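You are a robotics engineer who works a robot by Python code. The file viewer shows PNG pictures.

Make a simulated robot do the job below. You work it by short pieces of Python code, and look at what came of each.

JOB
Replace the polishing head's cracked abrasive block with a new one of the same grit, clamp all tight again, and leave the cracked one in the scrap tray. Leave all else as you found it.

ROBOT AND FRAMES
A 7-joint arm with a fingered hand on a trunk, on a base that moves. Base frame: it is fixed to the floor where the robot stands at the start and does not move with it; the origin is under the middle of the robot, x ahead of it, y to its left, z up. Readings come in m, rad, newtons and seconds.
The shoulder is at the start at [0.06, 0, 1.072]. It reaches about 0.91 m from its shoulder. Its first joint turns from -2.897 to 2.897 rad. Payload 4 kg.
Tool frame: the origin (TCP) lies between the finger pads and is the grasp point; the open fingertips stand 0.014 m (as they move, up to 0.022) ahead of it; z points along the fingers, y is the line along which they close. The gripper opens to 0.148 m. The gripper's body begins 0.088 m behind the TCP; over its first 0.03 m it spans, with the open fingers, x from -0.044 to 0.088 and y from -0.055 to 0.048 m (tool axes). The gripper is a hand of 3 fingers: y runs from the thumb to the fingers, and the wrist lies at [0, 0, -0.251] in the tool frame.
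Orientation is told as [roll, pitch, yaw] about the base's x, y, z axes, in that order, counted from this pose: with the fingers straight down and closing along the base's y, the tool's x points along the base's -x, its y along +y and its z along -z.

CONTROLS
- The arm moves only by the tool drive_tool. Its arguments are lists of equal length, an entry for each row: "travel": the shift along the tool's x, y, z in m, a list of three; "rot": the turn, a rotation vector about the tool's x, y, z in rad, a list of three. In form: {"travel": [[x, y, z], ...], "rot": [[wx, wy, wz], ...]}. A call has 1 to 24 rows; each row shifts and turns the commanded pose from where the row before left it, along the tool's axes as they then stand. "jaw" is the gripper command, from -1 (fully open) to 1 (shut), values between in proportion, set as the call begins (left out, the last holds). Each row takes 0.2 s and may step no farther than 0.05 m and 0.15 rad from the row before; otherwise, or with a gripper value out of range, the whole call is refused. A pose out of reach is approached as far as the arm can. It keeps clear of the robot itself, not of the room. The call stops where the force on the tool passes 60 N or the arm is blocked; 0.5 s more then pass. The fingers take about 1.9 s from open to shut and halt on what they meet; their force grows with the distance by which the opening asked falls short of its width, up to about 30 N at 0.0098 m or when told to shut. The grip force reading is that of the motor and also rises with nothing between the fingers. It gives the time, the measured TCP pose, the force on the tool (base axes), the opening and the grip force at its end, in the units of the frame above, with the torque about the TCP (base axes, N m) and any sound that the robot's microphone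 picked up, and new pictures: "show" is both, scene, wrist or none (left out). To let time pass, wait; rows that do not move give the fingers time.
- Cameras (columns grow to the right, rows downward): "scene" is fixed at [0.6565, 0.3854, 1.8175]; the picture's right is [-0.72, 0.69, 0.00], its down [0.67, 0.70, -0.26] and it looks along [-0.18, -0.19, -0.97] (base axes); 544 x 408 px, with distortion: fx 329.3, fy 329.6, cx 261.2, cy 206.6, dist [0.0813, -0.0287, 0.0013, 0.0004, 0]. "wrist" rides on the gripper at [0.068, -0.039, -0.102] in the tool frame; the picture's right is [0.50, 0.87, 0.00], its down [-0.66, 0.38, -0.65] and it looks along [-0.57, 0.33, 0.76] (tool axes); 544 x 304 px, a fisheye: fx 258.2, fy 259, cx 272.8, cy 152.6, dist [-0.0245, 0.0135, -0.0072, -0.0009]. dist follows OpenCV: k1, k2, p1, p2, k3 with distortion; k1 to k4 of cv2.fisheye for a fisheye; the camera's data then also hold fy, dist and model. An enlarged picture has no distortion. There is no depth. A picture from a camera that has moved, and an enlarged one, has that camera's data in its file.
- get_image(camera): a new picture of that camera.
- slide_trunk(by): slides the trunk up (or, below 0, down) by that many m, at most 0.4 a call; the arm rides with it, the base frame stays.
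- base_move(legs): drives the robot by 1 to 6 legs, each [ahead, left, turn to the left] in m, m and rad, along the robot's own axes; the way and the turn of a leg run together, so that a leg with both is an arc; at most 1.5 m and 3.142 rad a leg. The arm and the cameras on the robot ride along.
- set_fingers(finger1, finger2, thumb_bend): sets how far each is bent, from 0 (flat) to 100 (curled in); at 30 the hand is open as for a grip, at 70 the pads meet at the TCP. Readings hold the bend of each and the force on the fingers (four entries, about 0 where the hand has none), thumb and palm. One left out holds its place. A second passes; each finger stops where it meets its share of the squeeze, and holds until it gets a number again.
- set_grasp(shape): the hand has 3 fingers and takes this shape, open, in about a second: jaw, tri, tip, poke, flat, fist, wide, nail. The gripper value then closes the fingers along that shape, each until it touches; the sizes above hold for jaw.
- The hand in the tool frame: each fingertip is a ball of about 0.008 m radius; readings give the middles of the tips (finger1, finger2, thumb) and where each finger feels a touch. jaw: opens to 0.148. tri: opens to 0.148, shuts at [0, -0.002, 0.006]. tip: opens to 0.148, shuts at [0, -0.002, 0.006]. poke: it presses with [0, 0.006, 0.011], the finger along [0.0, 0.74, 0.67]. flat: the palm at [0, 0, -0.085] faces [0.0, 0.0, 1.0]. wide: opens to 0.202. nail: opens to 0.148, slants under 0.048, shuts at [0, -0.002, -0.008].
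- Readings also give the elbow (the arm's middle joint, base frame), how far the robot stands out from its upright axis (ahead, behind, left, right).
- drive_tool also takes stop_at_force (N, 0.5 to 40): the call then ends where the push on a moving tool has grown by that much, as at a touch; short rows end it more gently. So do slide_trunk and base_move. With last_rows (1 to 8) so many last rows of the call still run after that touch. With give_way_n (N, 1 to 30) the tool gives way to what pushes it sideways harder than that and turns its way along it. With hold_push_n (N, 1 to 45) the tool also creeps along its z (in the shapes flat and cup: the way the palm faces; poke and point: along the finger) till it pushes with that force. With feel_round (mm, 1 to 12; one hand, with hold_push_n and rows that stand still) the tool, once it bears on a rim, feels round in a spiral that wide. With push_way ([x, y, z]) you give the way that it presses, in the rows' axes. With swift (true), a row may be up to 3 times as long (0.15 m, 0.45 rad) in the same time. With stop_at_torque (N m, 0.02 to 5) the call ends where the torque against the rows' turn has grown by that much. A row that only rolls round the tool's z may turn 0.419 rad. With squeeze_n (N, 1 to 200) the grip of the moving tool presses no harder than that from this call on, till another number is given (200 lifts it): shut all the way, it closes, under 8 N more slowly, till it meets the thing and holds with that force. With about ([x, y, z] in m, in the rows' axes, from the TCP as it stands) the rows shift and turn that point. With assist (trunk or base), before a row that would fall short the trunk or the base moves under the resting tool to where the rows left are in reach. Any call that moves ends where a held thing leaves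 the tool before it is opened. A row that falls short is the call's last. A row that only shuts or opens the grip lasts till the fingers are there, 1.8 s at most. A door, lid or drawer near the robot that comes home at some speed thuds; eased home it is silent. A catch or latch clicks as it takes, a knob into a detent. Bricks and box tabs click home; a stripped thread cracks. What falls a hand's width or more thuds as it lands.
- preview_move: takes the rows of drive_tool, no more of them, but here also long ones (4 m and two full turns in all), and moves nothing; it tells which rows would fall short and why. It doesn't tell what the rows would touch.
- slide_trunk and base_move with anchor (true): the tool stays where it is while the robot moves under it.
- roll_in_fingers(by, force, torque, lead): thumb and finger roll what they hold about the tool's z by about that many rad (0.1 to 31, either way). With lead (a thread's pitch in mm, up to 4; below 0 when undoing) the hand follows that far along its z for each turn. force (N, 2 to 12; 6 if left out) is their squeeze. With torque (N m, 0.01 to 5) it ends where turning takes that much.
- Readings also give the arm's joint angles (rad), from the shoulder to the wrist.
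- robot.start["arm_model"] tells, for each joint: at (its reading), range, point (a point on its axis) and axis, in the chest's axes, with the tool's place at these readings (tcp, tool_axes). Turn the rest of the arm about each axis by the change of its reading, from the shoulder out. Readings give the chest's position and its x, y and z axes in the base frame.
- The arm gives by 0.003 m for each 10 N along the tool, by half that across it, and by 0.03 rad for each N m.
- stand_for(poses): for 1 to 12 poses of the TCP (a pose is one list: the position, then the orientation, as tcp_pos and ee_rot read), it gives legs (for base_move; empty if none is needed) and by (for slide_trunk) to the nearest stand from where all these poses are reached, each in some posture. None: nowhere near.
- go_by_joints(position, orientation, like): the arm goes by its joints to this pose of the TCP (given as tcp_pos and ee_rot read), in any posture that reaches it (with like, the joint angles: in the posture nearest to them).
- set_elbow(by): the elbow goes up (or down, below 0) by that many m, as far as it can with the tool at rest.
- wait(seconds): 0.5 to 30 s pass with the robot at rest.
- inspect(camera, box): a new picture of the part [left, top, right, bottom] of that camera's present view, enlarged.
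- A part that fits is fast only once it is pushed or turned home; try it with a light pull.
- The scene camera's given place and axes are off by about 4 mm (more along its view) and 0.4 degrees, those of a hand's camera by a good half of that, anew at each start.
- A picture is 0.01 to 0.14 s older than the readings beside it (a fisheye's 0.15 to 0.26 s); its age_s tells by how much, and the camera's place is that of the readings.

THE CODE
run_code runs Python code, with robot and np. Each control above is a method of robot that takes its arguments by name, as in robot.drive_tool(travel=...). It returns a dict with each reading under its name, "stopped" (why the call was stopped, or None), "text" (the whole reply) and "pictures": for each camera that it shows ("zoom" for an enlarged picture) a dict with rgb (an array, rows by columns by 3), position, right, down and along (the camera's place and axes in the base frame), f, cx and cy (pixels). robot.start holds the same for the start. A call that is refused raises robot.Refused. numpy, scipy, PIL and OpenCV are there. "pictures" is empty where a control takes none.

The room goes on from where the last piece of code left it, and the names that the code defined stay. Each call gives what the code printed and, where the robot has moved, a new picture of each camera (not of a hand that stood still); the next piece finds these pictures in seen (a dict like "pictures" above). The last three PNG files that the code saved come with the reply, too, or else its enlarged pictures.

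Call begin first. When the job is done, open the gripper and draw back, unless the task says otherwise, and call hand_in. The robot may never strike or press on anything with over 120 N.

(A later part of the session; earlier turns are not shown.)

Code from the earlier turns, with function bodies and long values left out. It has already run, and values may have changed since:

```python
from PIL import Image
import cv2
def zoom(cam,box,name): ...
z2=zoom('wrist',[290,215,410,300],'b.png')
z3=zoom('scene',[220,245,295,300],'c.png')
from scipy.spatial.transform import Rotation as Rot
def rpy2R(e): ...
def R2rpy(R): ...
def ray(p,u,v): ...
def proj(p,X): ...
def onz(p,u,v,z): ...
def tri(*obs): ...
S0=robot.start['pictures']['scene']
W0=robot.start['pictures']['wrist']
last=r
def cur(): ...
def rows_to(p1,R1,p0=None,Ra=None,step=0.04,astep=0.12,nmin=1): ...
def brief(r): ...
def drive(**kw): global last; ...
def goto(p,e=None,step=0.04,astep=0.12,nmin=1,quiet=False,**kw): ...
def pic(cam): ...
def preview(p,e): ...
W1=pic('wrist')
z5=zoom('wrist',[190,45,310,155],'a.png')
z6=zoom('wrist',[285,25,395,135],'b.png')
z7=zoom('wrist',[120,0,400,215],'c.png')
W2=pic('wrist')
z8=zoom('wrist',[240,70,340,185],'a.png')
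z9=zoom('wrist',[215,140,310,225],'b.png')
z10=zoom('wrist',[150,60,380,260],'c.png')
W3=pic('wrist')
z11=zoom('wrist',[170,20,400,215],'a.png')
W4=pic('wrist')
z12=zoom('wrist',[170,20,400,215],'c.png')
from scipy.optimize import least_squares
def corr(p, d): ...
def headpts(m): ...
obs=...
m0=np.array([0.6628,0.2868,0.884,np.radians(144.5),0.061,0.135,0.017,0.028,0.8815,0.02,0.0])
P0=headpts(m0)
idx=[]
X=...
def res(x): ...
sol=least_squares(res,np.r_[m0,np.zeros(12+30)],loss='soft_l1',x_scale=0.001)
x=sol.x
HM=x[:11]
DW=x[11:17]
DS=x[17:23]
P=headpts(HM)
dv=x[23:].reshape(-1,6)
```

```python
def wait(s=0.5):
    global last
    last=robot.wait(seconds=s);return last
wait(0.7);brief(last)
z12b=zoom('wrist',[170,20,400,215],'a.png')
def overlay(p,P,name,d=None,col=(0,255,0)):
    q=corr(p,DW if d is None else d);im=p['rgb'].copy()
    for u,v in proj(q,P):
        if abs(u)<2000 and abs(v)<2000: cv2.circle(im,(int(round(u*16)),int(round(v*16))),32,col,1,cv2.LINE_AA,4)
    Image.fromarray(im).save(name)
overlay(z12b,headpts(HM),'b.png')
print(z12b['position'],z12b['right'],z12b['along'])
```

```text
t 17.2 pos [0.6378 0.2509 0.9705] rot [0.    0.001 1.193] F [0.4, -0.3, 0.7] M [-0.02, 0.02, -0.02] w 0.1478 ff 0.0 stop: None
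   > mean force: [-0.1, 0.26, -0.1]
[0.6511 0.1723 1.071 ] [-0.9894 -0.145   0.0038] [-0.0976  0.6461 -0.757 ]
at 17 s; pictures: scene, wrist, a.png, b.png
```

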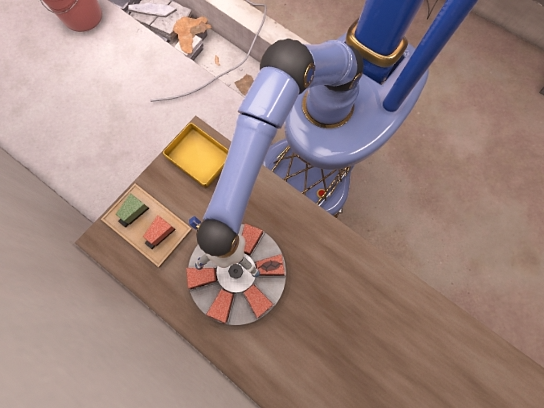

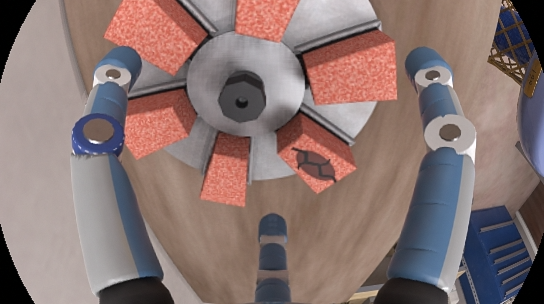

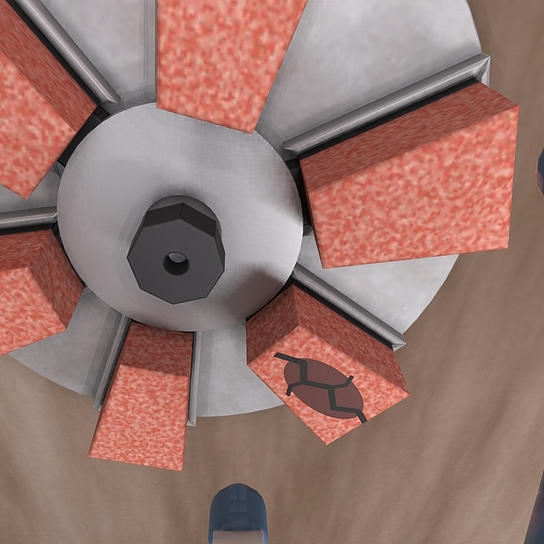

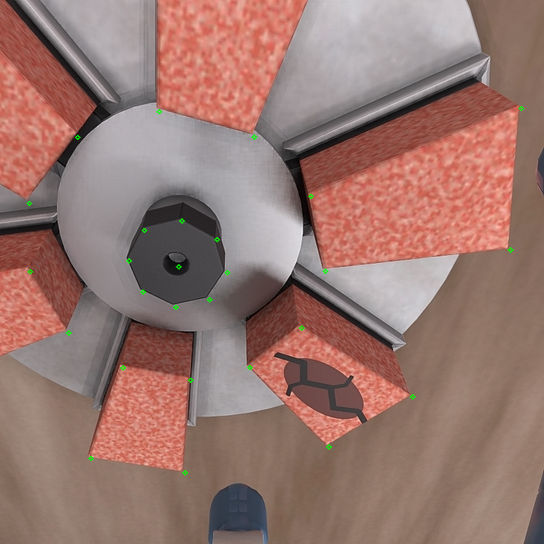

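```python
obs[8]=(z12b,'w',4,[(157,107),(252,131),(323,268),(508,247),(518,106),(27,198),(89,456),(182,470),(327,445),(410,396),(247,364),(176,263)])
for j,bad in ((5,(190,270)),(9,(189,296))):
    k=obs[j][3].index(bad);obs[j][3].pop(k);idx[j].pop(k)
wv=np.array([2,2,3,1,1.])[:,None]
def res(x):
    P=headpts(x[:11]);dw=x[11:17];ds=x[17:23];dv=x[23:].reshape(-1,6);out=[]
    for (p,c,v,uvs),ii in zip(obs,idx):
        q=corr(p,ds) if c=='s' else corr(p,dw+dv[v-1])
        out.append(((proj(q,P[ii])-np.array(uvs))/1.2).ravel())
    out+= [dw[:3]/0.0025,dw[3:]/0.004,ds[:3]/0.005,ds[3:]/0.007,(dv[:,:3]/0.0006/wv).ravel(),(dv[:,3:]/0.0017/wv).ravel()]
    return np.concatenate(out)
sol=least_squares(res,np.r_[m0,np.zeros(12+30)],loss='soft_l1',x_scale=0.001)
x=sol.x;HM=x[:11];DW=x[11:17];DS=x[17:23];dv=x[23:].reshape(-1,6)
print(HM,np.degrees(HM[3]),np.degrees(HM[10]));print(DW,DS);print(dv);print(np.sqrt(np.mean(sol.fun**2)),np.abs(sol.fun).max())
P=headpts(HM)
def zat(q,uv,xy):
    o,d=ray(q,*uv);t=(np.array(xy)-o[:2])@d[:2]/(d[:2]@d[:2]);X=o+t*d;return X[2],np.linalg.norm(X[:2]-xy)
q9=corr(z9,DW+dv[1]);q8=corr(z8,DW+dv[1]);q5=corr(z5,DW+dv[0]);q6=corr(z6,DW+dv[0]);q3=corr(z3,DS);q12=corr(z12b,DW+dv[3]);q10=corr(z10,DW+dv[1]);q2=corr(z2,DW+dv[4])
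print('nut bottom',zat(q9,(236,278),P[32,:2]),zat(q9,(308,279),P[31,:2]),zat(q5,(263,236),P[25,:2]))
def fitcircle(ob,r0,z0,c=None):
    def f(x):
        return np.concatenate([[np.linalg.norm(onz(q,*uv,x[1])[:2]-(HM[:2] if c is None else x[2:4]))-x[0] for uv in uvs] for q,uvs in ob])
    s=least_squares(f,[r0,z0]+([] if c is None else list(c)));return s.x,np.abs(s.fun).max()
print('disc',fitcircle([(q5,[(62,245),(499,272),(290,462),(160,89),(140,402),(420,426)]),(q9,[(36,290),(510,275),(200,118),(100,394),(440,401)]),(q12,[(57,200),(301,225),(180,331),(130,106)])],0.057,0.84))
print('hub base',fitcircle([(q5,[(280,220),(228,237),(335,245)]),(q9,[(272,241),(205,268),(340,268)]),(q12,[(183,195),(148,212),(214,214)])],0.02,0.84))
print('block abrasive bottom',zat(q8,(155,120),P[1,:2]),zat(q8,(395,174),P[2,:2]),'shoe visible',zat(q8,(155,105),P[1,:2]))
print('plate',fitcircle([(q10,[(270,101),(130,149),(420,140),(483,225)]),(q12,[(469,0),(240,413),(430,307),(15,359)]),(q6,[(338,0),(348,430),(300,519)])],0.145,0.83))
print('rail corner',tri((q8,134,61),(q6,382,94),(q3,451,70)),tri((q8,421,130),(q3,475,229)))
print('table',tri((corr(S0,DS),196,116),(corr(W0,DW),202,57)))
```

```text
[ 0.6614  0.2838  0.8811  2.5145  0.0603  0.1354  0.017   0.0278  0.8772  0.0211 -2.3489] 144.07000629857768 -134.584667431743
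[-0.0006 -0.0003  0.0006  0.007   0.0002 -0.0023] [-0.0002 -0.0015 -0.0027  0.0012 -0.001   0.0021]
[[-0.001  -0.0005  0.0006  0.0039 -0.0014  0.0016]
 [-0.0002 -0.0001 -0.0005 -0.0036  0.0007 -0.0006]
 [ 0.0008 -0.0011  0.0013  0.0003  0.0023 -0.0078]
 [ 0.      0.0003 -0.0001 -0.0001  0.0003 -0.0011]
 [ 0.0001 -0.      0.      0.0007 -0.0003  0.0009]]
1.057486091572776 5.603431462002581
nut bottom (np.float64(0.8617987767302434), np.float64(2.6671067715893422e-05)) (np.float64(0.8620571231288032), np.float64(0.00015135407076927808)) (np.float64(0.8623582007826578), np.float64(0.00023236317701993056))
disc (array([0.0574, 0.85  ]), np.float64(0.0020060185511173237))
hub base (array([0.0187, 0.8494]), np.float64(0.0007734709161114038))
block abrasive bottom (np.float64(0.8448795060148349), np.float64(0.0001267988704281388)) (np.float64(0.8449698561607928), np.float64(0.0006568724601946933)) shoe visible (np.float64(0.8377307959818985), np.float64(0.00022913455983652388))
plate (array([0.1444, 0.8316]), np.float64(0.005219740355631081))
rail corner (array([0.5264, 0.3394, 0.8343]), array([0.001 , 0.0011, 0.0011])) (array([0.5651, 0.3927, 0.8351]), array([0.0021, 0.0021]))
table (array([ 0.3983, -0.2113,  0.7843]), array([0.0031, 0.0031]))
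at 17 s; pictures: none, as the robot has not moved
```

```python
C=HM[:2].copy()
last=robot.set_grasp(shape='tri');print(last['text'])
goto([*C,0.97],[0,0,-0.4],jaw=0.1,quiet=True)
goto([*C,0.915],[0,0,-1.957],jaw=0.1)
wait(0.7);print(last['text'])
z13=zoom('wrist',[172,40,372,240],'a.png')
overlay(z13,headpts(HM),'a.png')
```

```text
t: 18.1
tcp_pos: [0.6378, 0.2509, 0.9705]
ee_rot: [0.0, 0.001, 1.193]
contact_force: [0.0, -0.1, 0.6]
moment: [0.0, 0.0, 0.01]
width: 0.1478
finger_force: 0.1
shape: tri
bend: [30.0, 30.0, 30.0]
finger forces: [0.1, 0.1, 0.0, 0.0, 0.1, 0.0]
fingertips: [[0.0714, 0.0407, 0.0065], [-0.0711, 0.0416, 0.006], [-0.0002, -0.0821, 0.0062]]
joint angles: [0.11, 0.698, 0.375, 1.304, -0.257, 1.19, -2.349]
elbow: [0.3504, 0.136, 1.3106]
trunk travel left (down, up): [-0.507, 0.083]
robot x, y, heading: [0.0478, 0.1058, 0.133]
stands out: [0.688, 0.338, 0.322, 0.304]
chest position: [0.0475, 0.1057, 1.0741]
chest axes: [[0.9912, 0.132, -0.0001], [-0.132, 0.9912, -0.0001], [0.0001, 0.0001, 1.0]]
t 24.3 pos [0.6637 0.2841 0.9149] rot [ 0.    -0.008 -1.958] F [-0.6, -0.7, 0.2] M [-0.02, 0.03, -0.03] w 0.0654 ff 0.0 stop: None
   > joints allow a turn about the tool's z of: [2.793, -4.014]
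t: 25.0
tcp_pos: [0.6637, 0.2837, 0.9149]
ee_rot: [-0.001, -0.008, -1.954]
contact_force: [0.1, 0.1, -0.6]
mean force: [0.0, -0.04, -0.09]
moment: [-0.02, 0.0, 0.03]
width: 0.0654
finger_force: 0.0
shape: tri
bend: [52.0, 52.0, 52.0]
finger forces: [0.1, 0.1, 0.0, 0.1, 0.1, 0.0]
fingertips: [[0.0359, 0.0209, 0.0054], [-0.0363, 0.0216, 0.0057], [0.0, -0.0406, 0.0064]]
joint angles: [-0.323, 0.853, -0.288, 1.173, 0.23, 1.152, 0.552]
elbow: [0.3584, 0.2303, 1.2663]
trunk travel left (down, up): [-0.507, 0.083]
robot x, y, heading: [0.0478, 0.1058, 0.133]
stands out: [0.703, 0.338, 0.322, 0.304]
chest position: [0.0471, 0.1061, 1.073]
chest axes: [[0.9912, 0.132, -0.0001], [-0.132, 0.9912, -0.0001], [0.0001, 0.0001, 1.0]]
at 25 s; pictures: scene, wrist, a.png
```

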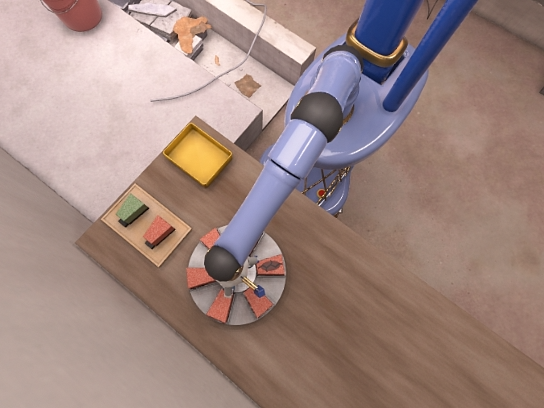

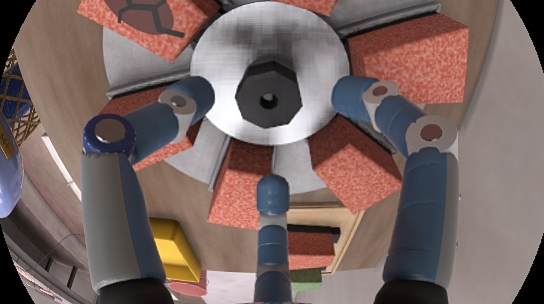

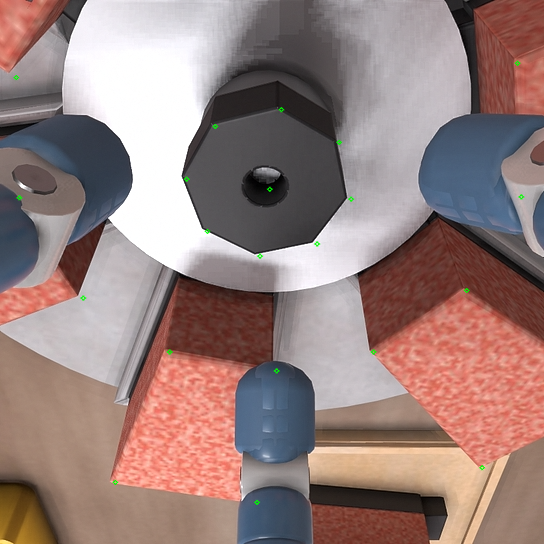

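```python
X=onz(corr(z13,DW),265,187,HM[8]);print('nut from this view',X)
C=(C+X[:2])/2;print(C)
goto([*C,0.90],[0,0,-1.957],jaw=0.3,nmin=4)
goto([*C,0.8755],[0,0,-1.957],step=0.006,stop_at_force=4)
wait(0.5);print(last['text'])
z14=zoom('wrist',[172,60,372,240],'a.png')
```

```text
nut from this view [0.6602 0.2841 0.8772]
[0.6608 0.2839]
t 26.1 pos [0.6587 0.2841 0.8991] rot [ 0.004  0.    -1.956] F [-0.1, 0.3, -0.2] M [0.0, -0.01, 0.03] w 0.0505 ff 0.1 stop: None
   > joints allow a turn about the tool's z of: [2.793, -4.014]
t 27.6 pos [0.6625 0.2847 0.8771] rot [-0.004  0.003 -1.958] F [-1.9, 0.1, 0.7] M [0.0, 0.01, -0.03] w 0.0505 ff 0.0 stop: None
   > joints allow a turn about the tool's z of: [2.793, -4.014]
t: 28.1
tcp_pos: [0.6626, 0.2848, 0.8772]
ee_rot: [-0.004, 0.003, -1.956]
contact_force: [0.6, 0.2, -0.5]
mean force: [-0.02, 0.06, 0.1]
moment: [0.01, -0.04, 0.0]
width: 0.0505
finger_force: 0.1
shape: tri
bend: [56.0, 56.0, 56.0]
finger forces: [0.0, 0.0, 0.0, 0.0, 0.0, 0.1]
fingertips: [[0.0292, 0.0171, 0.0051], [-0.029, 0.0168, 0.0055], [-0.0006, -0.0338, 0.0057]]
joint angles: [-0.316, 0.897, -0.271, 1.215, 0.248, 1.063, 0.538]
elbow: [0.37, 0.229, 1.2547]
trunk travel left (down, up): [-0.507, 0.083]
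robot x, y, heading: [0.0478, 0.1058, 0.133]
stands out: [0.699, 0.338, 0.322, 0.304]
chest position: [0.0471, 0.106, 1.073]
chest axes: [[0.9912, 0.132, -0.0001], [-0.132, 0.9912, -0.0001], [0.0001, 0.0001, 1.0]]
at 28 s; pictures: scene, wrist, a.png
```

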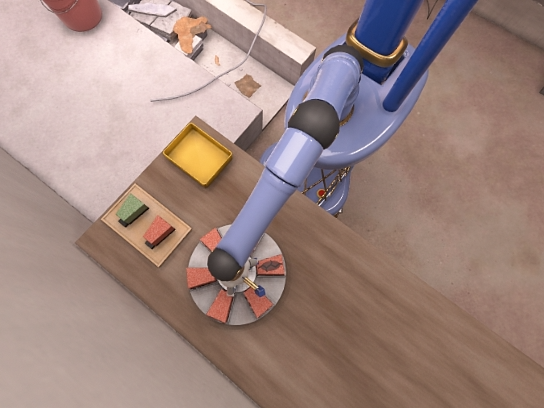

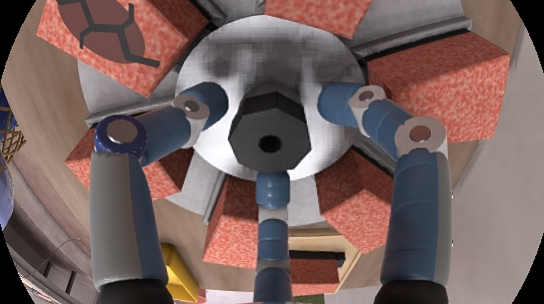

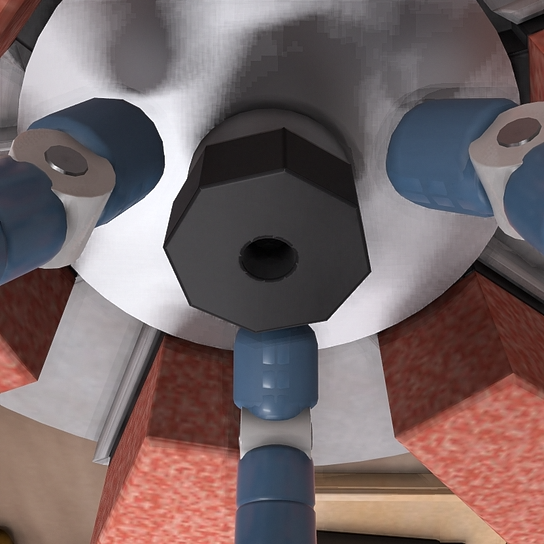

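```python
def nutfit(p,uvs,hole=None):
    q=corr(p,DW)
    X0=np.mean([onz(q,*uv,HM[8]) for uv in uvs],0)
    a=[np.arctan2(*(onz(q,*uv,HM[8])-X0)[1::-1]) for uv in uvs]
    k=np.round((np.array(a)-a[0])/(np.pi/4))
    def f(x):
        an=x[3]+k*np.pi/4
        Pn=np.stack([x[0]+0.0211*np.cos(an),x[1]+0.0211*np.sin(an),np.full(len(k),x[2])],1)
        return (proj(q,Pn)-np.array(uvs)).ravel()
    s=least_squares(f,[*X0,a[0]],x_scale=0.001)
    return s.x[:3],np.degrees(s.x[3])%45,np.abs(s.fun).max()
X,a,e=nutfit(z14,[(285,172),(356,204),(371,270),(329,320),(254,331),(189,305),(163,246),(198,186)])
p0,Rc=cur();print(X,a,e,'tool frame',Rc.T@(X-p0))
d=Rc.T@(X-p0)
r=drive(travel=[[d[0],d[1],0.0015]],rot=[[0,0,0]]);brief(r)
r=drive(travel=[[0,0,0]]*4,rot=[[0,0,0]]*4,jaw=1,squeeze_n=8);wait(0.7);print(last['text'])
```

```text
[0.6604 0.2836 0.8774] 0.10204642088662297 4.18620969099959 tool frame [-0.0019 -0.0016 -0.0002]
t 28.6 pos [0.6608 0.2839 0.8747] rot [-0.004  0.003 -1.956] F [0.3, 0.4, -0.1] M [0.01, 0.01, -0.01] w 0.0505 ff 0.0 stop: None
   > joints allow a turn about the tool's z of: [2.793, -4.189]
t: 31.4
tcp_pos: [0.6608, 0.284, 0.8743]
ee_rot: [-0.004, 0.003, -1.958]
contact_force: [-1.1, 1.3, 0.3]
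mean force: [-0.1, 0.54, 0.1]
moment: [0.04, -0.02, 0.02]
width: 0.0348
finger_force: 8.0
shape: tri
bend: [60.0, 61.0, 61.0]
finger forces: [6.5, 5.6, 0.0, 0.0, 7.3, 0.1]
fingertips: [[0.0235, 0.0133, 0.006], [-0.0223, 0.013, 0.0046], [-0.0002, -0.0246, 0.0057]]
touch: [[0.0188, 0.0086, 0.0067], [-0.0183, 0.0096, 0.0054], [-0.0002, -0.0194, 0.006]]
joint angles: [-0.314, 0.894, -0.271, 1.229, 0.25, 1.052, 0.534]
elbow: [0.3682, 0.2297, 1.257]
trunk travel left (down, up): [-0.507, 0.083]
robot x, y, heading: [0.0478, 0.1058, 0.133]
stands out: [0.693, 0.338, 0.322, 0.304]
chest position: [0.0471, 0.1061, 1.073]
chest axes: [[0.9912, 0.132, -0.0002], [-0.132, 0.9912, -0.0001], [0.0001, 0.0002, 1.0]]
at 31 s; pictures: scene, wrist
```

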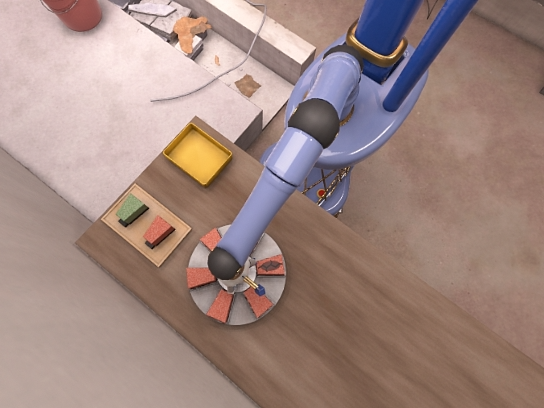

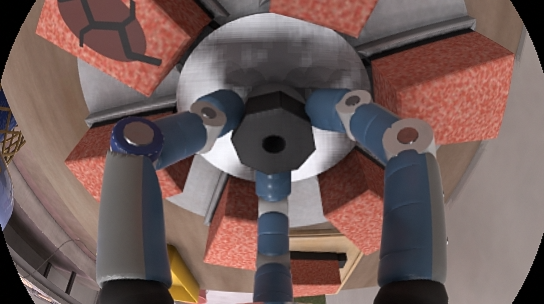

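```python
r=drive(travel=[[0,0,0]]*4,rot=[[0,0,0]]*4,jaw=1,squeeze_n=30);brief(r);print(r['finger forces'],r['fingertips'],r.get('touch'))
for i in range(8):
    r=drive(travel=[[0,0,0]]*2,rot=[[0,0,-0.025]]*2)
    print(i,r['ee_rot'],r['moment'],r['contact_force'],r['width'],r['finger forces'],r['stopped'],[l for l in r['text'].split('\n') if 'sound' in l])
    if abs(r['moment'][2])>1.6: break
wait(0.6)
z15=zoom('wrist',[172,40,372,240],'a.png')
```

```text
t 32.8 pos [0.6589 0.284  0.8743] rot [-0.004  0.003 -1.958] F [-0.8, 0.3, -3.3] M [0.0, -0.02, 0.0] w 0.0352 ff 30.3 stop: None
   > mean force: [-0.67, 0.58, -0.21]
   > touch: [[0.0191, 0.0103, 0.0053], [-0.017, 0.0098, 0.0044], [0.0003, -0.0197, 0.0048]]
   > joints allow a turn about the tool's z of: [2.793, -4.189]
[25.4, 24.6, 0.0, 0.1, 28.6, 0.0] [[0.021, 0.0131, 0.0045], [-0.0211, 0.013, 0.0048], [0.0003, -0.0235, 0.0043]] [[0.0191, 0.0103, 0.0053], [-0.017, 0.0098, 0.0044], [0.0003, -0.0197, 0.0048]]
0 [-0.006, 0.002, -1.909] [-0.01, -0.07, -0.07] [0.4, 1.2, -5.1] 0.0352 [25.4, 24.9, 0.0, 0.0, 29.4, 0.0] None []
1 [-0.005, 0.01, -1.86] [-0.01, 0.05, -0.03] [-2.2, -0.4, -3.1] 0.0352 [24.9, 25.4, 0.0, 0.0, 30.7, 0.0] None []
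2 [-0.004, 0.003, -1.811] [0.02, 0.02, -0.01] [-0.7, 0.0, -4.8] 0.0352 [26.3, 24.4, 0.1, 0.0, 31.7, 0.1] None []
3 [-0.004, 0.005, -1.764] [0.01, 0.01, -0.05] [1.0, 1.6, -5.3] 0.0352 [27.6, 24.4, 0.0, 0.1, 31.0, 0.0] None []
4 [-0.004, 0.003, -1.71] [0.01, 0.01, -0.06] [2.2, 1.3, -2.6] 0.0352 [28.1, 25.3, 0.1, 0.0, 31.2, 0.0] None []
5 [-0.006, 0.003, -1.661] [0.0, -0.03, -0.07] [1.1, 3.2, -4.1] 0.0352 [27.8, 24.8, 0.0, 0.0, 31.9, 0.0] None []
6 [-0.003, 0.01, -1.61] [-0.01, 0.03, -0.03] [0.6, 2.2, -2.7] 0.0352 [27.8, 25.1, 0.0, 0.0, 32.2, 0.1] None []
7 [-0.001, 0.003, -1.558] [0.0, 0.0, -0.02] [1.7, 2.2, -2.0] 0.0352 [28.0, 25.0, 0.1, 0.0, 32.1, 0.0] None []
at 39 s; pictures: scene, wrist, a.png
```

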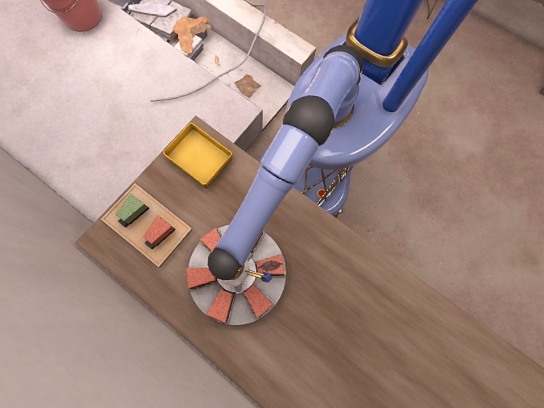

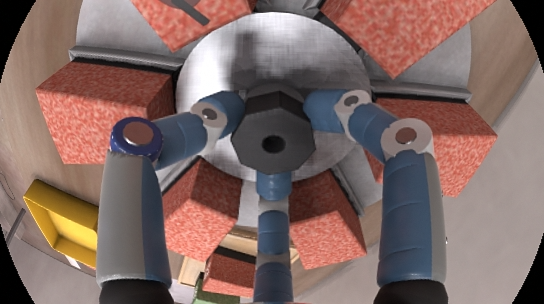

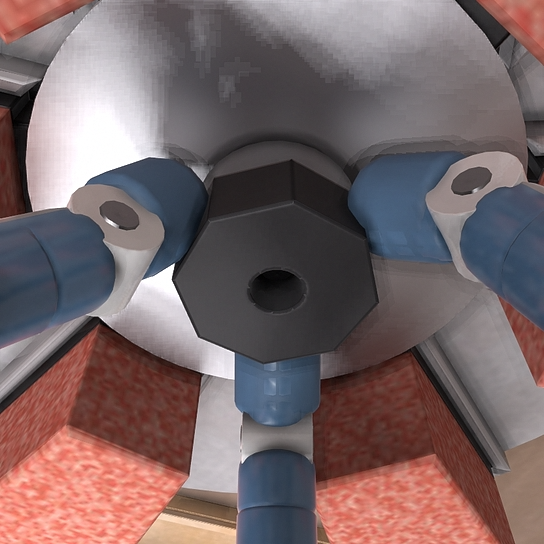

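```python
tot=0.4
def snd(r): return [l for l in r['text'].split('\n') if 'sound' in l or 'hear' in l or 'click' in l]
r=drive(travel=[[0,0,0]]*3,rot=[[0,0,0]]*3,jaw=1,squeeze_n=15);brief(r)
for i in range(4):
    a=(np.pi-0.4)/4
    r=drive(travel=[[0,0,-0.002*a/4/(2*np.pi)]]*4+[[0,0,0]]*3,rot=[[0,0,-a/4]]*4+[[0,0,0]]*3)
    tot+=a
    print(i,r['tcp_pos'],r['ee_rot'],r['moment'],r['mean force'],r['width'],r['finger forces'],r['stopped'],snd(r))
    if r['stopped']:break
wait(0.6)
z16=zoom('wrist',[172,40,372,240],'a.png')
```

```text
t 40.2 pos [0.661  0.284  0.8742] rot [ 0.     0.003 -1.558] F [3.2, 2.0, -0.8] M [-0.01, -0.02, -0.01] w 0.0349 ff 16.0 stop: None
   > mean force: [2.37, 2.56, -1.09]
   > touch: [[0.0187, 0.0089, 0.0056], [-0.0173, 0.0086, 0.0051], [0.0004, -0.0202, 0.0067]]
   > joints allow a turn about the tool's z of: [3.142, -3.665]
0 [0.6623, 0.284, 0.8744] [0.004, 0.002, -0.874] [0.04, 0.04, -0.05] [2.78, 4.47, -2.01] 0.0349 [14.4, 12.7, 0.0, 0.1, 15.4, 0.1] None []
1 [0.6603, 0.2829, 0.8765] [0.007, 0.001, -0.192] [0.06, -0.06, -0.06] [2.7, 3.98, -1.75] 0.0343 [12.9, 12.5, 0.1, 0.0, 15.3, 0.0] None []
2 [0.6598, 0.2828, 0.8768] [0.01, -0.003, 0.499] [0.04, -0.04, -0.03] [1.42, 6.2, -4.42] 0.0343 [12.7, 13.0, 0.1, 0.0, 14.8, 0.0] None []
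3 [0.6593, 0.2843, 0.8747] [0.006, -0.004, 1.185] [0.04, 0.0, -0.03] [-1.94, 4.46, -1.7] 0.0346 [13.2, 11.6, 0.0, 0.0, 15.6, 0.0] None []
at 47 s; pictures: scene, wrist, a.png
```

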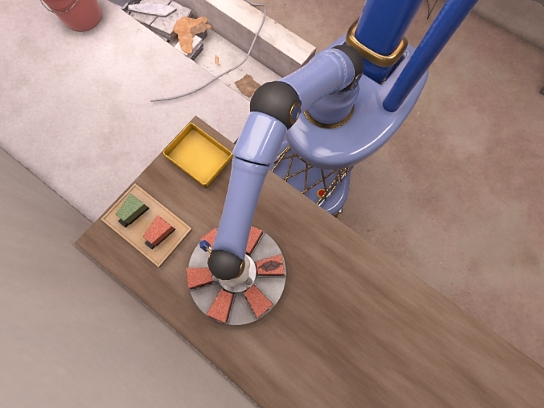

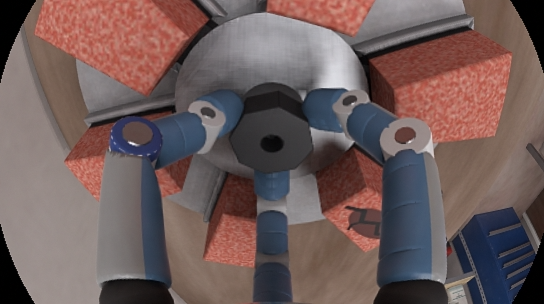

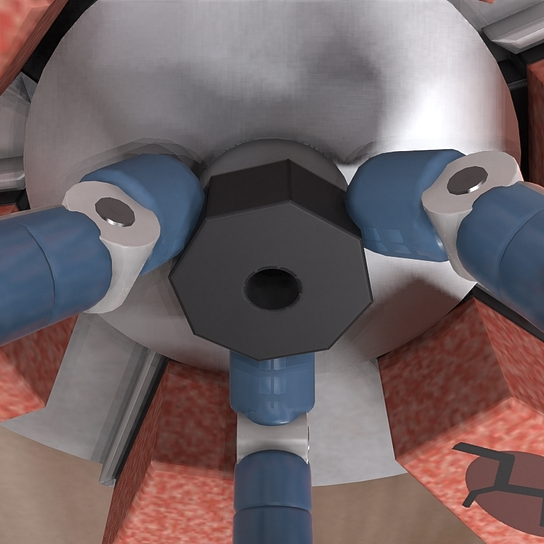

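```python
Z=[0,0,0]
def still(n=3,**kw): return drive(travel=[Z]*n,rot=[Z]*n,**kw)
def shift(dbase,n=1,hold=0,**kw):
    d=cur()[1].T@np.array(dbase,float)/n
    return drive(travel=[d.tolist()]*n+[Z]*hold,rot=[Z]*(n+hold),**kw)
def roll(a,dz=0,hold=0,step=0.3,**kw):
    # a>0: anticlockwise seen from above; dz>0: up
    n=int(np.ceil(abs(a)/step))
    return drive(travel=[[0,0,-dz/n]]*n+[Z]*hold,rot=[[0,0,-a/n]]*n+[Z]*hold,**kw)
def short(r,tag=''):
    print(tag,np.array(r['tcp_pos']),np.array(r['ee_rot']),'M',r['moment'],'F',r.get('mean force',r['contact_force']),'w',r['width'],r['stopped'],snd(r))
def unstroke(pitch=0.002):
    global tot
    still(4,jaw=0.3)
    roll(-np.pi,step=0.4,hold=1)
    r=still(5,jaw=1,squeeze_n=15);short(r,'grip')
    r=roll(np.pi,pitch/2,hold=4);tot+=np.pi;short(r,'turned %.2f'%(tot/2/np.pi))
    f0=r['mean force'][2]
    r=shift([0,0,0.0015],1,4);short(r,'pull')
    f1=r['mean force'][2]
    if f1-f0<-1.5 or f1<-4:
        shift([0,0,-0.0015],1,1);return False
    return True
shift([0,0.0005,0],1,2)
for i in range(2):
    if unstroke(): print('free');break
wait(0.6)
z17=zoom('wrist',[172,40,372,240],'a.png')
```

```text
grip [0.6602 0.2847 0.8768] [-0.002  0.009 -1.956] M [-0.02, -0.02, -0.01] F [0.07, 0.54, 0.14] w 0.0345 None []
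turned 1.00 [0.6602 0.2841 0.8777] [0.004 0.    1.187] M [-0.04, -0.07, -0.01] F [1.46, 2.3, -0.27] w 0.034 None []
pull [0.66   0.2844 0.8778] [0.005 0.    1.189] M [0.01, -0.02, -0.03] F [1.34, 2.54, -2.21] w 0.0347 None []
grip [0.6591 0.2847 0.8788] [-0.003  0.005 -1.96 ] M [0.03, -0.05, 0.0] F [0.5, 0.52, 0.22] w 0.0367 None []
turned 1.50 [0.6599 0.2829 0.8787] [ 0.003 -0.001  1.183] M [0.0, 0.02, -0.06] F [0.44, 2.33, 0.12] w 0.0371 None []
pull [0.6601 0.2832 0.8789] [0.003 0.    1.181] M [-0.02, 0.08, -0.04] F [-0.1, 1.4, -1.69] w 0.0368 None []
at 71 s; pictures: scene, wrist, a.png
```

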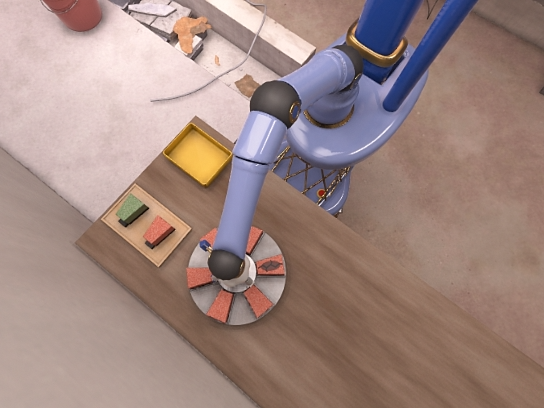

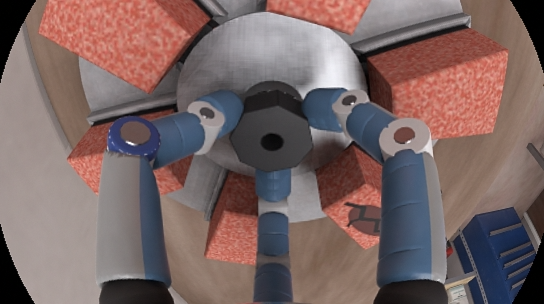

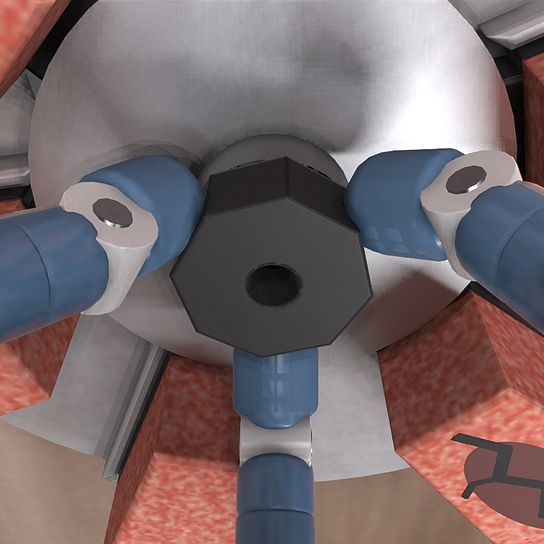

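```python
def unstroke(pitch=0.0015):
    global tot
    still(4,jaw=0.3)
    roll(-np.pi,step=0.4,hold=1)
    r=still(5,jaw=1,squeeze_n=15);short(r,'grip')
    r=roll(np.pi,pitch/2,hold=4);tot+=np.pi;short(r,'turned %.2f'%(tot/2/np.pi))
    f0=r['mean force'][2]
    r=shift([0,0,0.0025],1,4);short(r,'pull')
    f1=r['mean force'][2]
    if f1<-1.6:
        shift([0,0,-0.0025],1,1);return False
    return True
for i in range(4):
    if unstroke(): print('free');break
wait(0.6)
z17=zoom('wrist',[172,40,372,240],'a.png')
```

```text
grip [0.6603 0.2841 0.8804] [ 0.     0.004 -1.962] M [0.03, 0.02, 0.02] F [0.53, 0.05, 0.07] w 0.0373 None []
turned 2.00 [0.6589 0.2837 0.8804] [ 0.001 -0.002  1.189] M [0.01, 0.01, -0.03] F [-0.21, 3.68, 0.27] w 0.0377 None []
pull [0.659  0.2839 0.8808] [0.006 0.    1.188] M [0.01, -0.05, -0.03] F [-1.74, 2.89, -5.21] w 0.0373 None []
grip [0.66   0.2841 0.8806] [-0.003  0.005 -1.962] M [-0.02, -0.03, 0.05] F [0.79, -0.35, 0.05] w 0.0366 None []
turned 2.50 [0.6603 0.2853 0.8815] [ 0.003 -0.003  1.184] M [0.0, 0.01, -0.05] F [1.02, 2.76, -0.31] w 0.0373 None []
pull [0.6601 0.2854 0.8818] [ 0.004 -0.003  1.184] M [-0.04, 0.0, -0.05] F [1.38, 2.76, -3.9] w 0.0379 None []
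grip [0.6587 0.2847 0.8798] [ 0.     0.004 -1.961] M [0.01, 0.0, 0.0] F [0.91, 0.3, 0.08] w 0.0378 None []
turned 3.00 [0.6605 0.2845 0.8815] [ 0.002 -0.001  1.18 ] M [0.0, -0.04, -0.04] F [1.54, 2.19, -2.4] w 0.0366 None []
pull [0.6603 0.2848 0.882 ] [0.002 0.001 1.18 ] M [0.01, 0.0, -0.06] F [1.56, 2.65, -6.27] w 0.0362 None []
grip [0.6599 0.2832 0.8826] [-0.001  0.005 -1.961] M [0.01, 0.03, 0.01] F [-0.15, -0.12, 0.19] w 0.0359 None []
turned 3.50 [0.6606 0.2856 0.8839] [ 0.    -0.006  1.183] M [0.01, 0.0, -0.04] F [1.15, 4.47, -0.25] w 0.0354 None []
pull [0.6607 0.2858 0.8844] [ 0.002 -0.004  1.183] M [-0.02, -0.04, -0.06] F [0.09, 3.63, -5.71] w 0.0355 None []
at 116 s; pictures: scene, wrist, a.png
```

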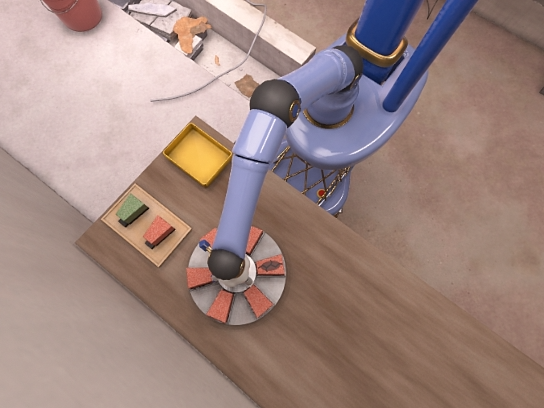

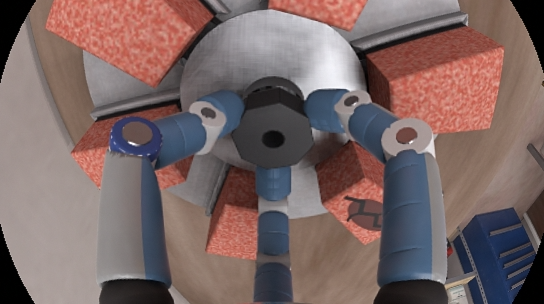

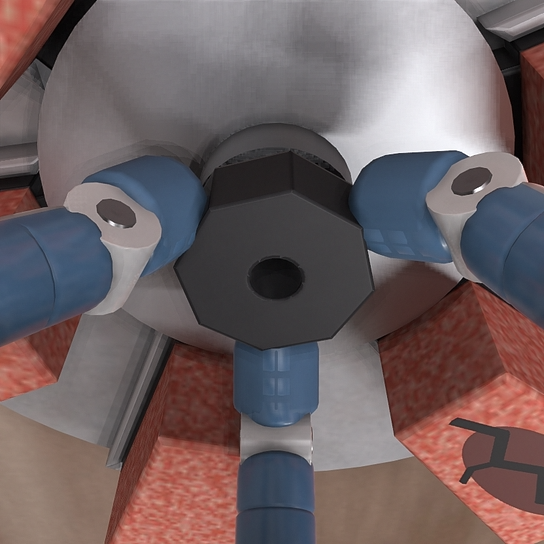

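```python
X,a,e=nutfit(z17,[(293,190),(359,224),(374,285),(336,335),(260,350),(198,324),(175,268),(210,207)])
p0,Rc=cur();print(X,a,e,'tool frame',Rc.T@(X-p0))
X,a,e=nutfit(z16,[(291,199),(359,235),(372,299),(332,347),(257,359),(194,333),(169,277),(205,214)]);print(X,a,e)
still(4,jaw=0.3);shift([0,0,-0.0025],1,1)
for i in range(3):
    if unstroke(0.00125): print('free');break
wait(0.6)
z17=zoom('wrist',[172,40,372,240],'a.png')
```

```text
[0.6606 0.2848 0.8825] 0.44533475728523797 3.7403158457453856 tool frame [ 0.0011 -0.0004  0.0015]
[0.6602 0.2841 0.8782] 44.53942686229979 3.0359736200033467
grip [0.6601 0.2838 0.882 ] [-0.006  0.007 -1.96 ] M [-0.02, 0.0, 0.0] F [0.03, -0.28, 0.15] w 0.0359 None []
turned 4.00 [0.6609 0.2846 0.8822] [ 0.    -0.002  1.181] M [0.01, 0.01, -0.04] F [1.3, 1.88, 0.16] w 0.0364 None []
pull [0.6608 0.2847 0.8825] [0.002 0.    1.181] M [0.01, 0.01, -0.05] F [1.76, 2.65, -3.51] w 0.0361 None []
grip [0.6614 0.2828 0.8817] [ 0.     0.003 -1.959] M [0.05, 0.02, -0.02] F [-0.12, -0.17, 0.03] w 0.0374 None []
turned 4.50 [0.6593 0.2838 0.8839] [ 0.001 -0.003  1.174] M [0.04, 0.01, 0.0] F [0.01, 0.98, -0.4] w 0.0373 None []
pull [0.6597 0.283  0.8866] [ 0.001 -0.003  1.174] M [-0.02, -0.03, -0.01] F [-0.07, 0.01, -0.32] w 0.0373 None []
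free
at 138 s; pictures: scene, wrist, a.png
```

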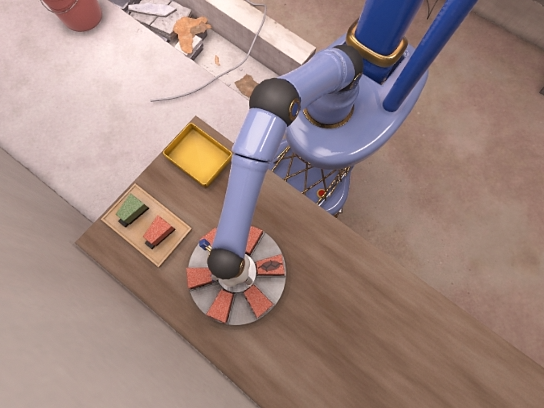

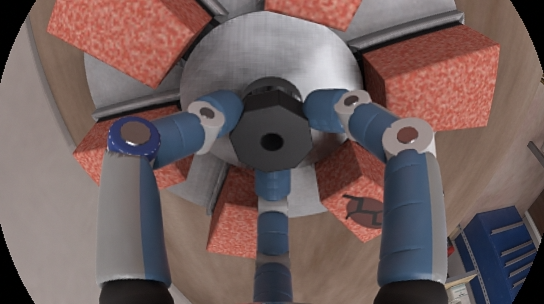

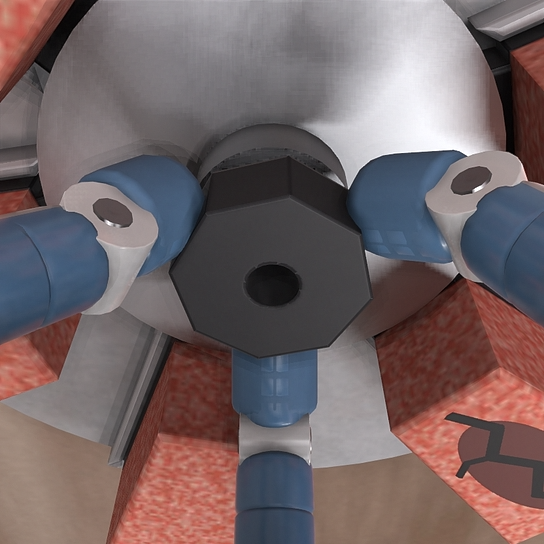

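```python
nut_free_pose=(last['tcp_pos'],last['ee_rot'])
r=shift([0,0,0.012],4,2,stop_at_force=4);short(r)
r=shift([0,0,0.045],3,3);short(r)
wait(0.7);short(last)
z18=zoom('wrist',[202,20,342,160],'a.png')
```

```text
[0.6603 0.2831 0.8975] [ 0.001 -0.003  1.174] M [-0.01, 0.01, 0.0] F [0.3, -0.39, -0.44] w 0.0377 None []
 [0.6601 0.283  0.9417] [ 0.001 -0.003  1.174] M [0.04, 0.01, -0.03] F [0.1, -0.13, -0.19] w 0.0379 None []
 [0.66   0.283  0.9415] [ 0.001 -0.003  1.174] M [-0.02, 0.02, 0.01] F [0.03, 0.35, -0.2] w 0.0379 None []
at 142 s; pictures: scene, wrist, a.png
```

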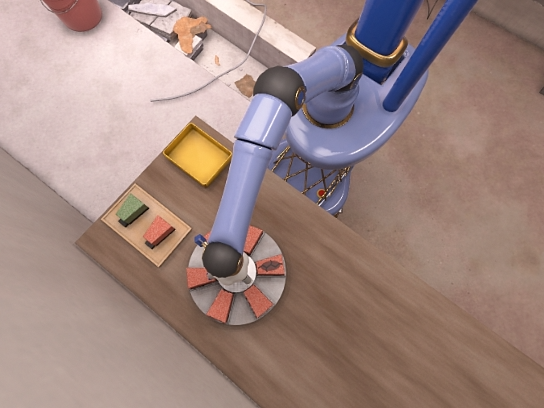

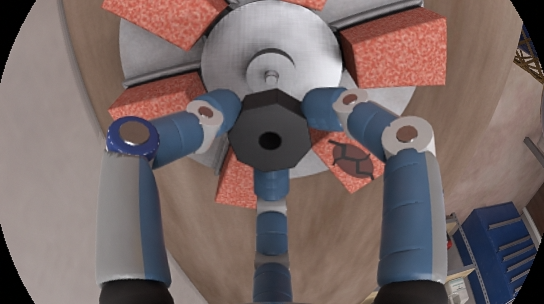

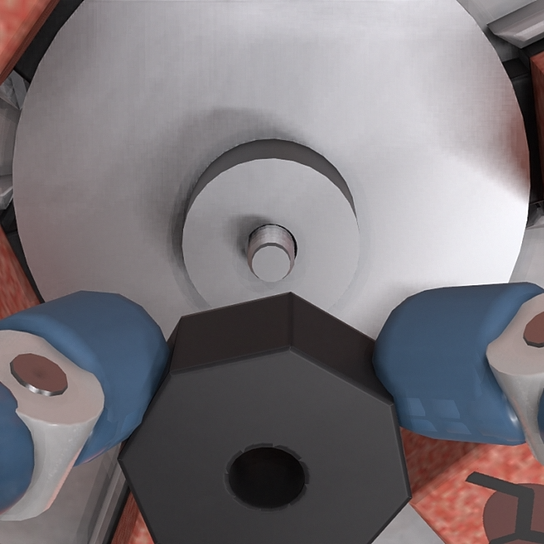

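```python
q=corr(z18,DW)
print('stud top',zat(q,(271,263),[0.6604,0.2842]),'hub top centre',zat(q,(271,243),[0.6604,0.2842]))
NUTXY=np.array([0.45,0.47])
goto([*NUTXY,0.94],[0,0,0.4])
goto([*NUTXY,0.825],[0,0,0.4])
r=shift([0,0,-0.04],10,0,stop_at_force=2.5);short(r)
wait(0.7);short(last);print(last['finger forces'],last['touch'])
z19=zoom('wrist',[172,40,372,240],'a.png')
```

```text
stud top (np.float64(0.8670389631324407), np.float64(0.0006308978832862641)) hub top centre (np.float64(0.8569192232283849), np.float64(0.0006704596050197585))
t 144.5 pos [0.4494 0.4697 0.9434] rot [0.004 0.003 0.409] F [-0.1, 0.2, -1.7] M [0.02, 0.0, 0.02] w 0.0376 ff 14.7 stop: None
   > touch: [[0.018, 0.0076, 0.005], [-0.0181, 0.0071, 0.0045], [0.0002, -0.0222, 0.0065]]
   > joints allow a turn about the tool's z of: [4.887, -2.618]
t 146.2 pos [0.4499 0.4692 0.8241] rot [-0.006 -0.001  0.401] F [0.3, 0.2, 0.3] M [0.01, 0.0, 0.0] w 0.0376 ff 14.7 stop: None
   > touch: [[0.0183, 0.0064, 0.0046], [-0.017, 0.0071, 0.0051], [0.0003, -0.0224, 0.0069]]
   > joints allow a turn about the tool's z of: [4.887, -2.618]
 [0.4496 0.4698 0.8147] [-0.006 -0.001  0.399] M [-0.05, 0.02, 0.02] F [0.4, 1.0, 2.1] w 0.0379 stopped in row 4: the force on the tool changed by as much as was asked; the commanded pose now lies on the row's line, as far along as the tool got []
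 [0.4496 0.4698 0.8147] [-0.006 -0.001  0.399] M [-0.07, -0.02, -0.01] F [0.34, 0.1, 1.2] w 0.0379 None []
[11.2, 11.2, 0.1, 0.0, 18.5, 0.0] [[0.0185, 0.0064, 0.0047], [-0.0179, 0.0071, 0.0048], [0.0003, -0.0222, 0.006]]
at 148 s; pictures: scene, wrist, a.png
```

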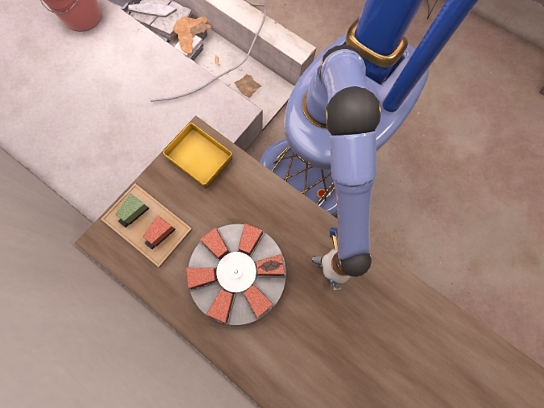

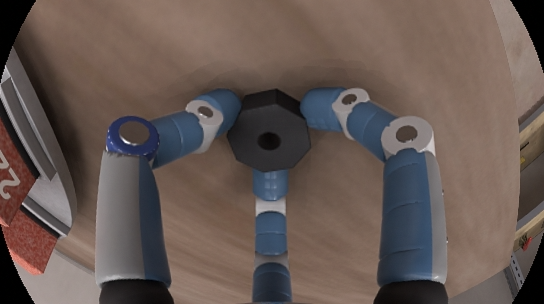

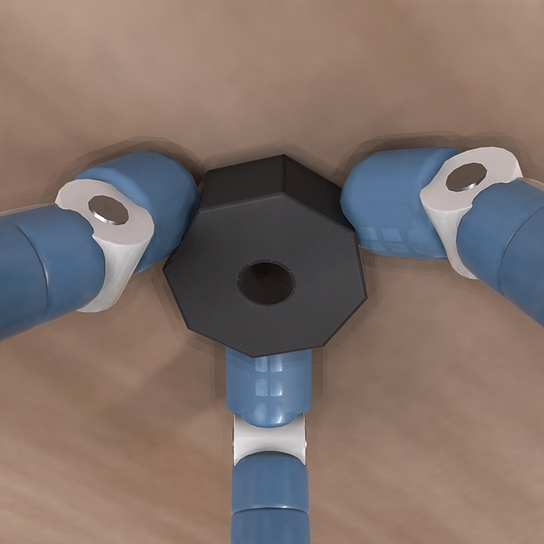

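```python
nut_park=(np.array(last['tcp_pos']),np.array(last['ee_rot']))
still(4,jaw=0.25)
shift([0,0,0.05],3,1);wait(0.6)
z20=zoom('wrist',[192,20,352,180],'b.png')
shift([0,0,0.07],2,0)
C=np.array([0.6603,0.2843])
goto([*C,0.935],[0,0,-0.4],jaw=0.3,quiet=True)
goto([*C,0.89],[0,0,-0.4],step=0.015)
wait(0.7);short(last)
z21=zoom('wrist',[172,20,372,220],'a.png')
```

```text
t 156.2 pos [0.6602 0.286  0.8888] rot [ 0.     0.    -0.396] F [-0.8, 0.5, 0.1] M [0.01, -0.03, 0.01] w 0.0518 ff 0.1 stop: None
   > joints allow a turn about the tool's z of: [4.363, -2.618]
 [0.6605 0.2861 0.8891] [ 0.     0.    -0.396] M [-0.02, 0.02, -0.03] F [-0.04, -0.46, 0.22] w 0.0518 None []
at 157 s; pictures: scene, wrist, b.png, a.png
```

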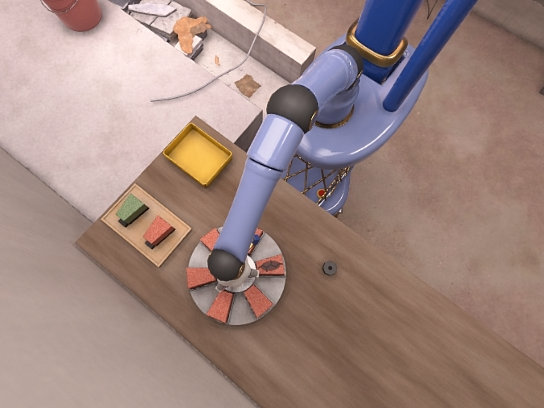

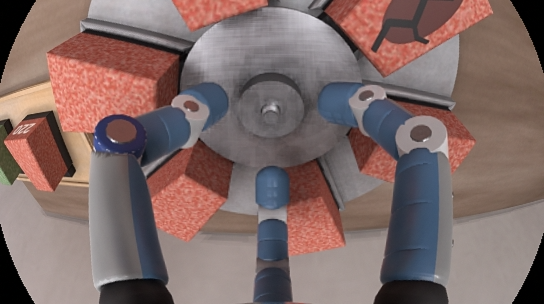

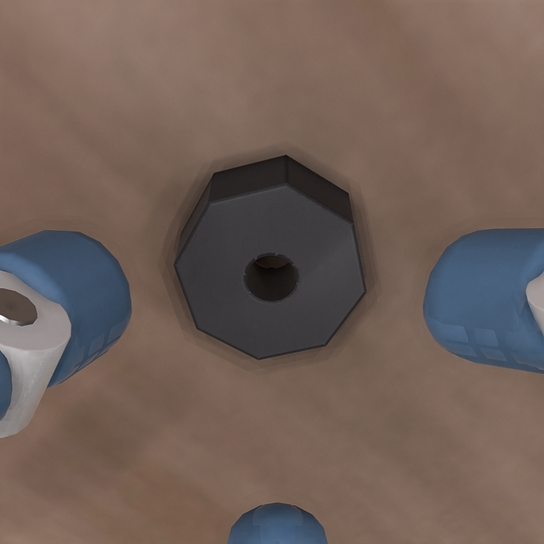

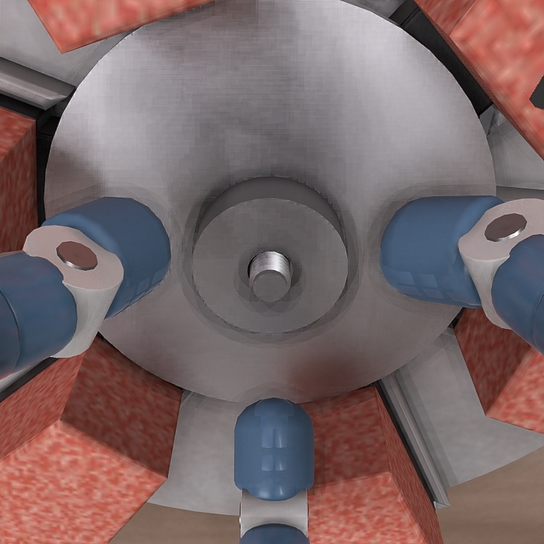

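```python
def circfit(p,uvs,z,r):
    q=corr(p,DW)
    def f(x): return [np.linalg.norm(onz(q,*uv,x[2])[:2]-x[:2])-r for uv in uvs]
    X0=np.mean([onz(q,*uv,z) for uv in uvs],0)
    s=least_squares(f,X0,x_scale=0.001);return s.x,np.abs(s.fun).max()
for r_ in (0.018,0.019,0.02): print(r_,circfit(z21,[(192,265),(348,265),(270,198),(270,333),(215,217),(325,217),(215,313),(325,313)],0.86,r_))
print(tri((corr(z21,DW),269,286),(corr(z18,DW),271,263)),tri((corr(z21,DW),270,265),(corr(z18,DW),271,243)))
goto([0.6603,0.2843,0.878],[0,0,-0.628],step=0.01,jaw=0.3)
r=shift([0,0,-0.024],8,0,stop_at_force=2.5);short(r)
wait(0.7);short(last);print(last['finger forces'],last.get('touch'))
z22=zoom('wrist',[172,40,372,240],'a.png')
```

```text
0.018 (array([0.6574, 0.2835, 0.8693]), np.float64(0.0001027706850651039))
0.019 (array([0.6614, 0.284 , 0.8626]), np.float64(0.00010848016728004853))
0.02 (array([0.6654, 0.2844, 0.856 ]), np.float64(0.00011418965070424114))
(array([0.6613, 0.2835, 0.8693]), array([0.0003, 0.0003])) (array([0.6614, 0.2836, 0.8594]), array([0.0004, 0.0004]))
t 157.7 pos [0.6622 0.2842 0.8759] rot [-0.002 -0.001 -0.635] F [-0.2, -0.7, -0.8] M [0.02, 0.04, 0.02] w 0.0518 ff 0.0 stop: None
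   > joints allow a turn about the tool's z of: [4.189, -2.793]
 [0.6632 0.2841 0.8662] [-0.001 -0.003 -0.633] M [0.0, 0.01, -0.06] F [0.2, -0.1, 1.6] w 0.0522 stopped in row 6: the force on the tool changed by as much as was asked; the commanded pose now lies on the row's line, as far along as the tool got []
 [0.6632 0.2841 0.8664] [-0.001 -0.001 -0.633] M [0.03, 0.02, -0.03] F [-0.08, -0.17, 1.38] w 0.0515 None []
[1.1, 1.0, 0.1, 0.0, 0.0, 0.0] [[0.0285, 0.0157, 0.0142], [-0.0291, 0.0171, 0.0151], None]
at 160 s; pictures: scene, wrist, a.png
```

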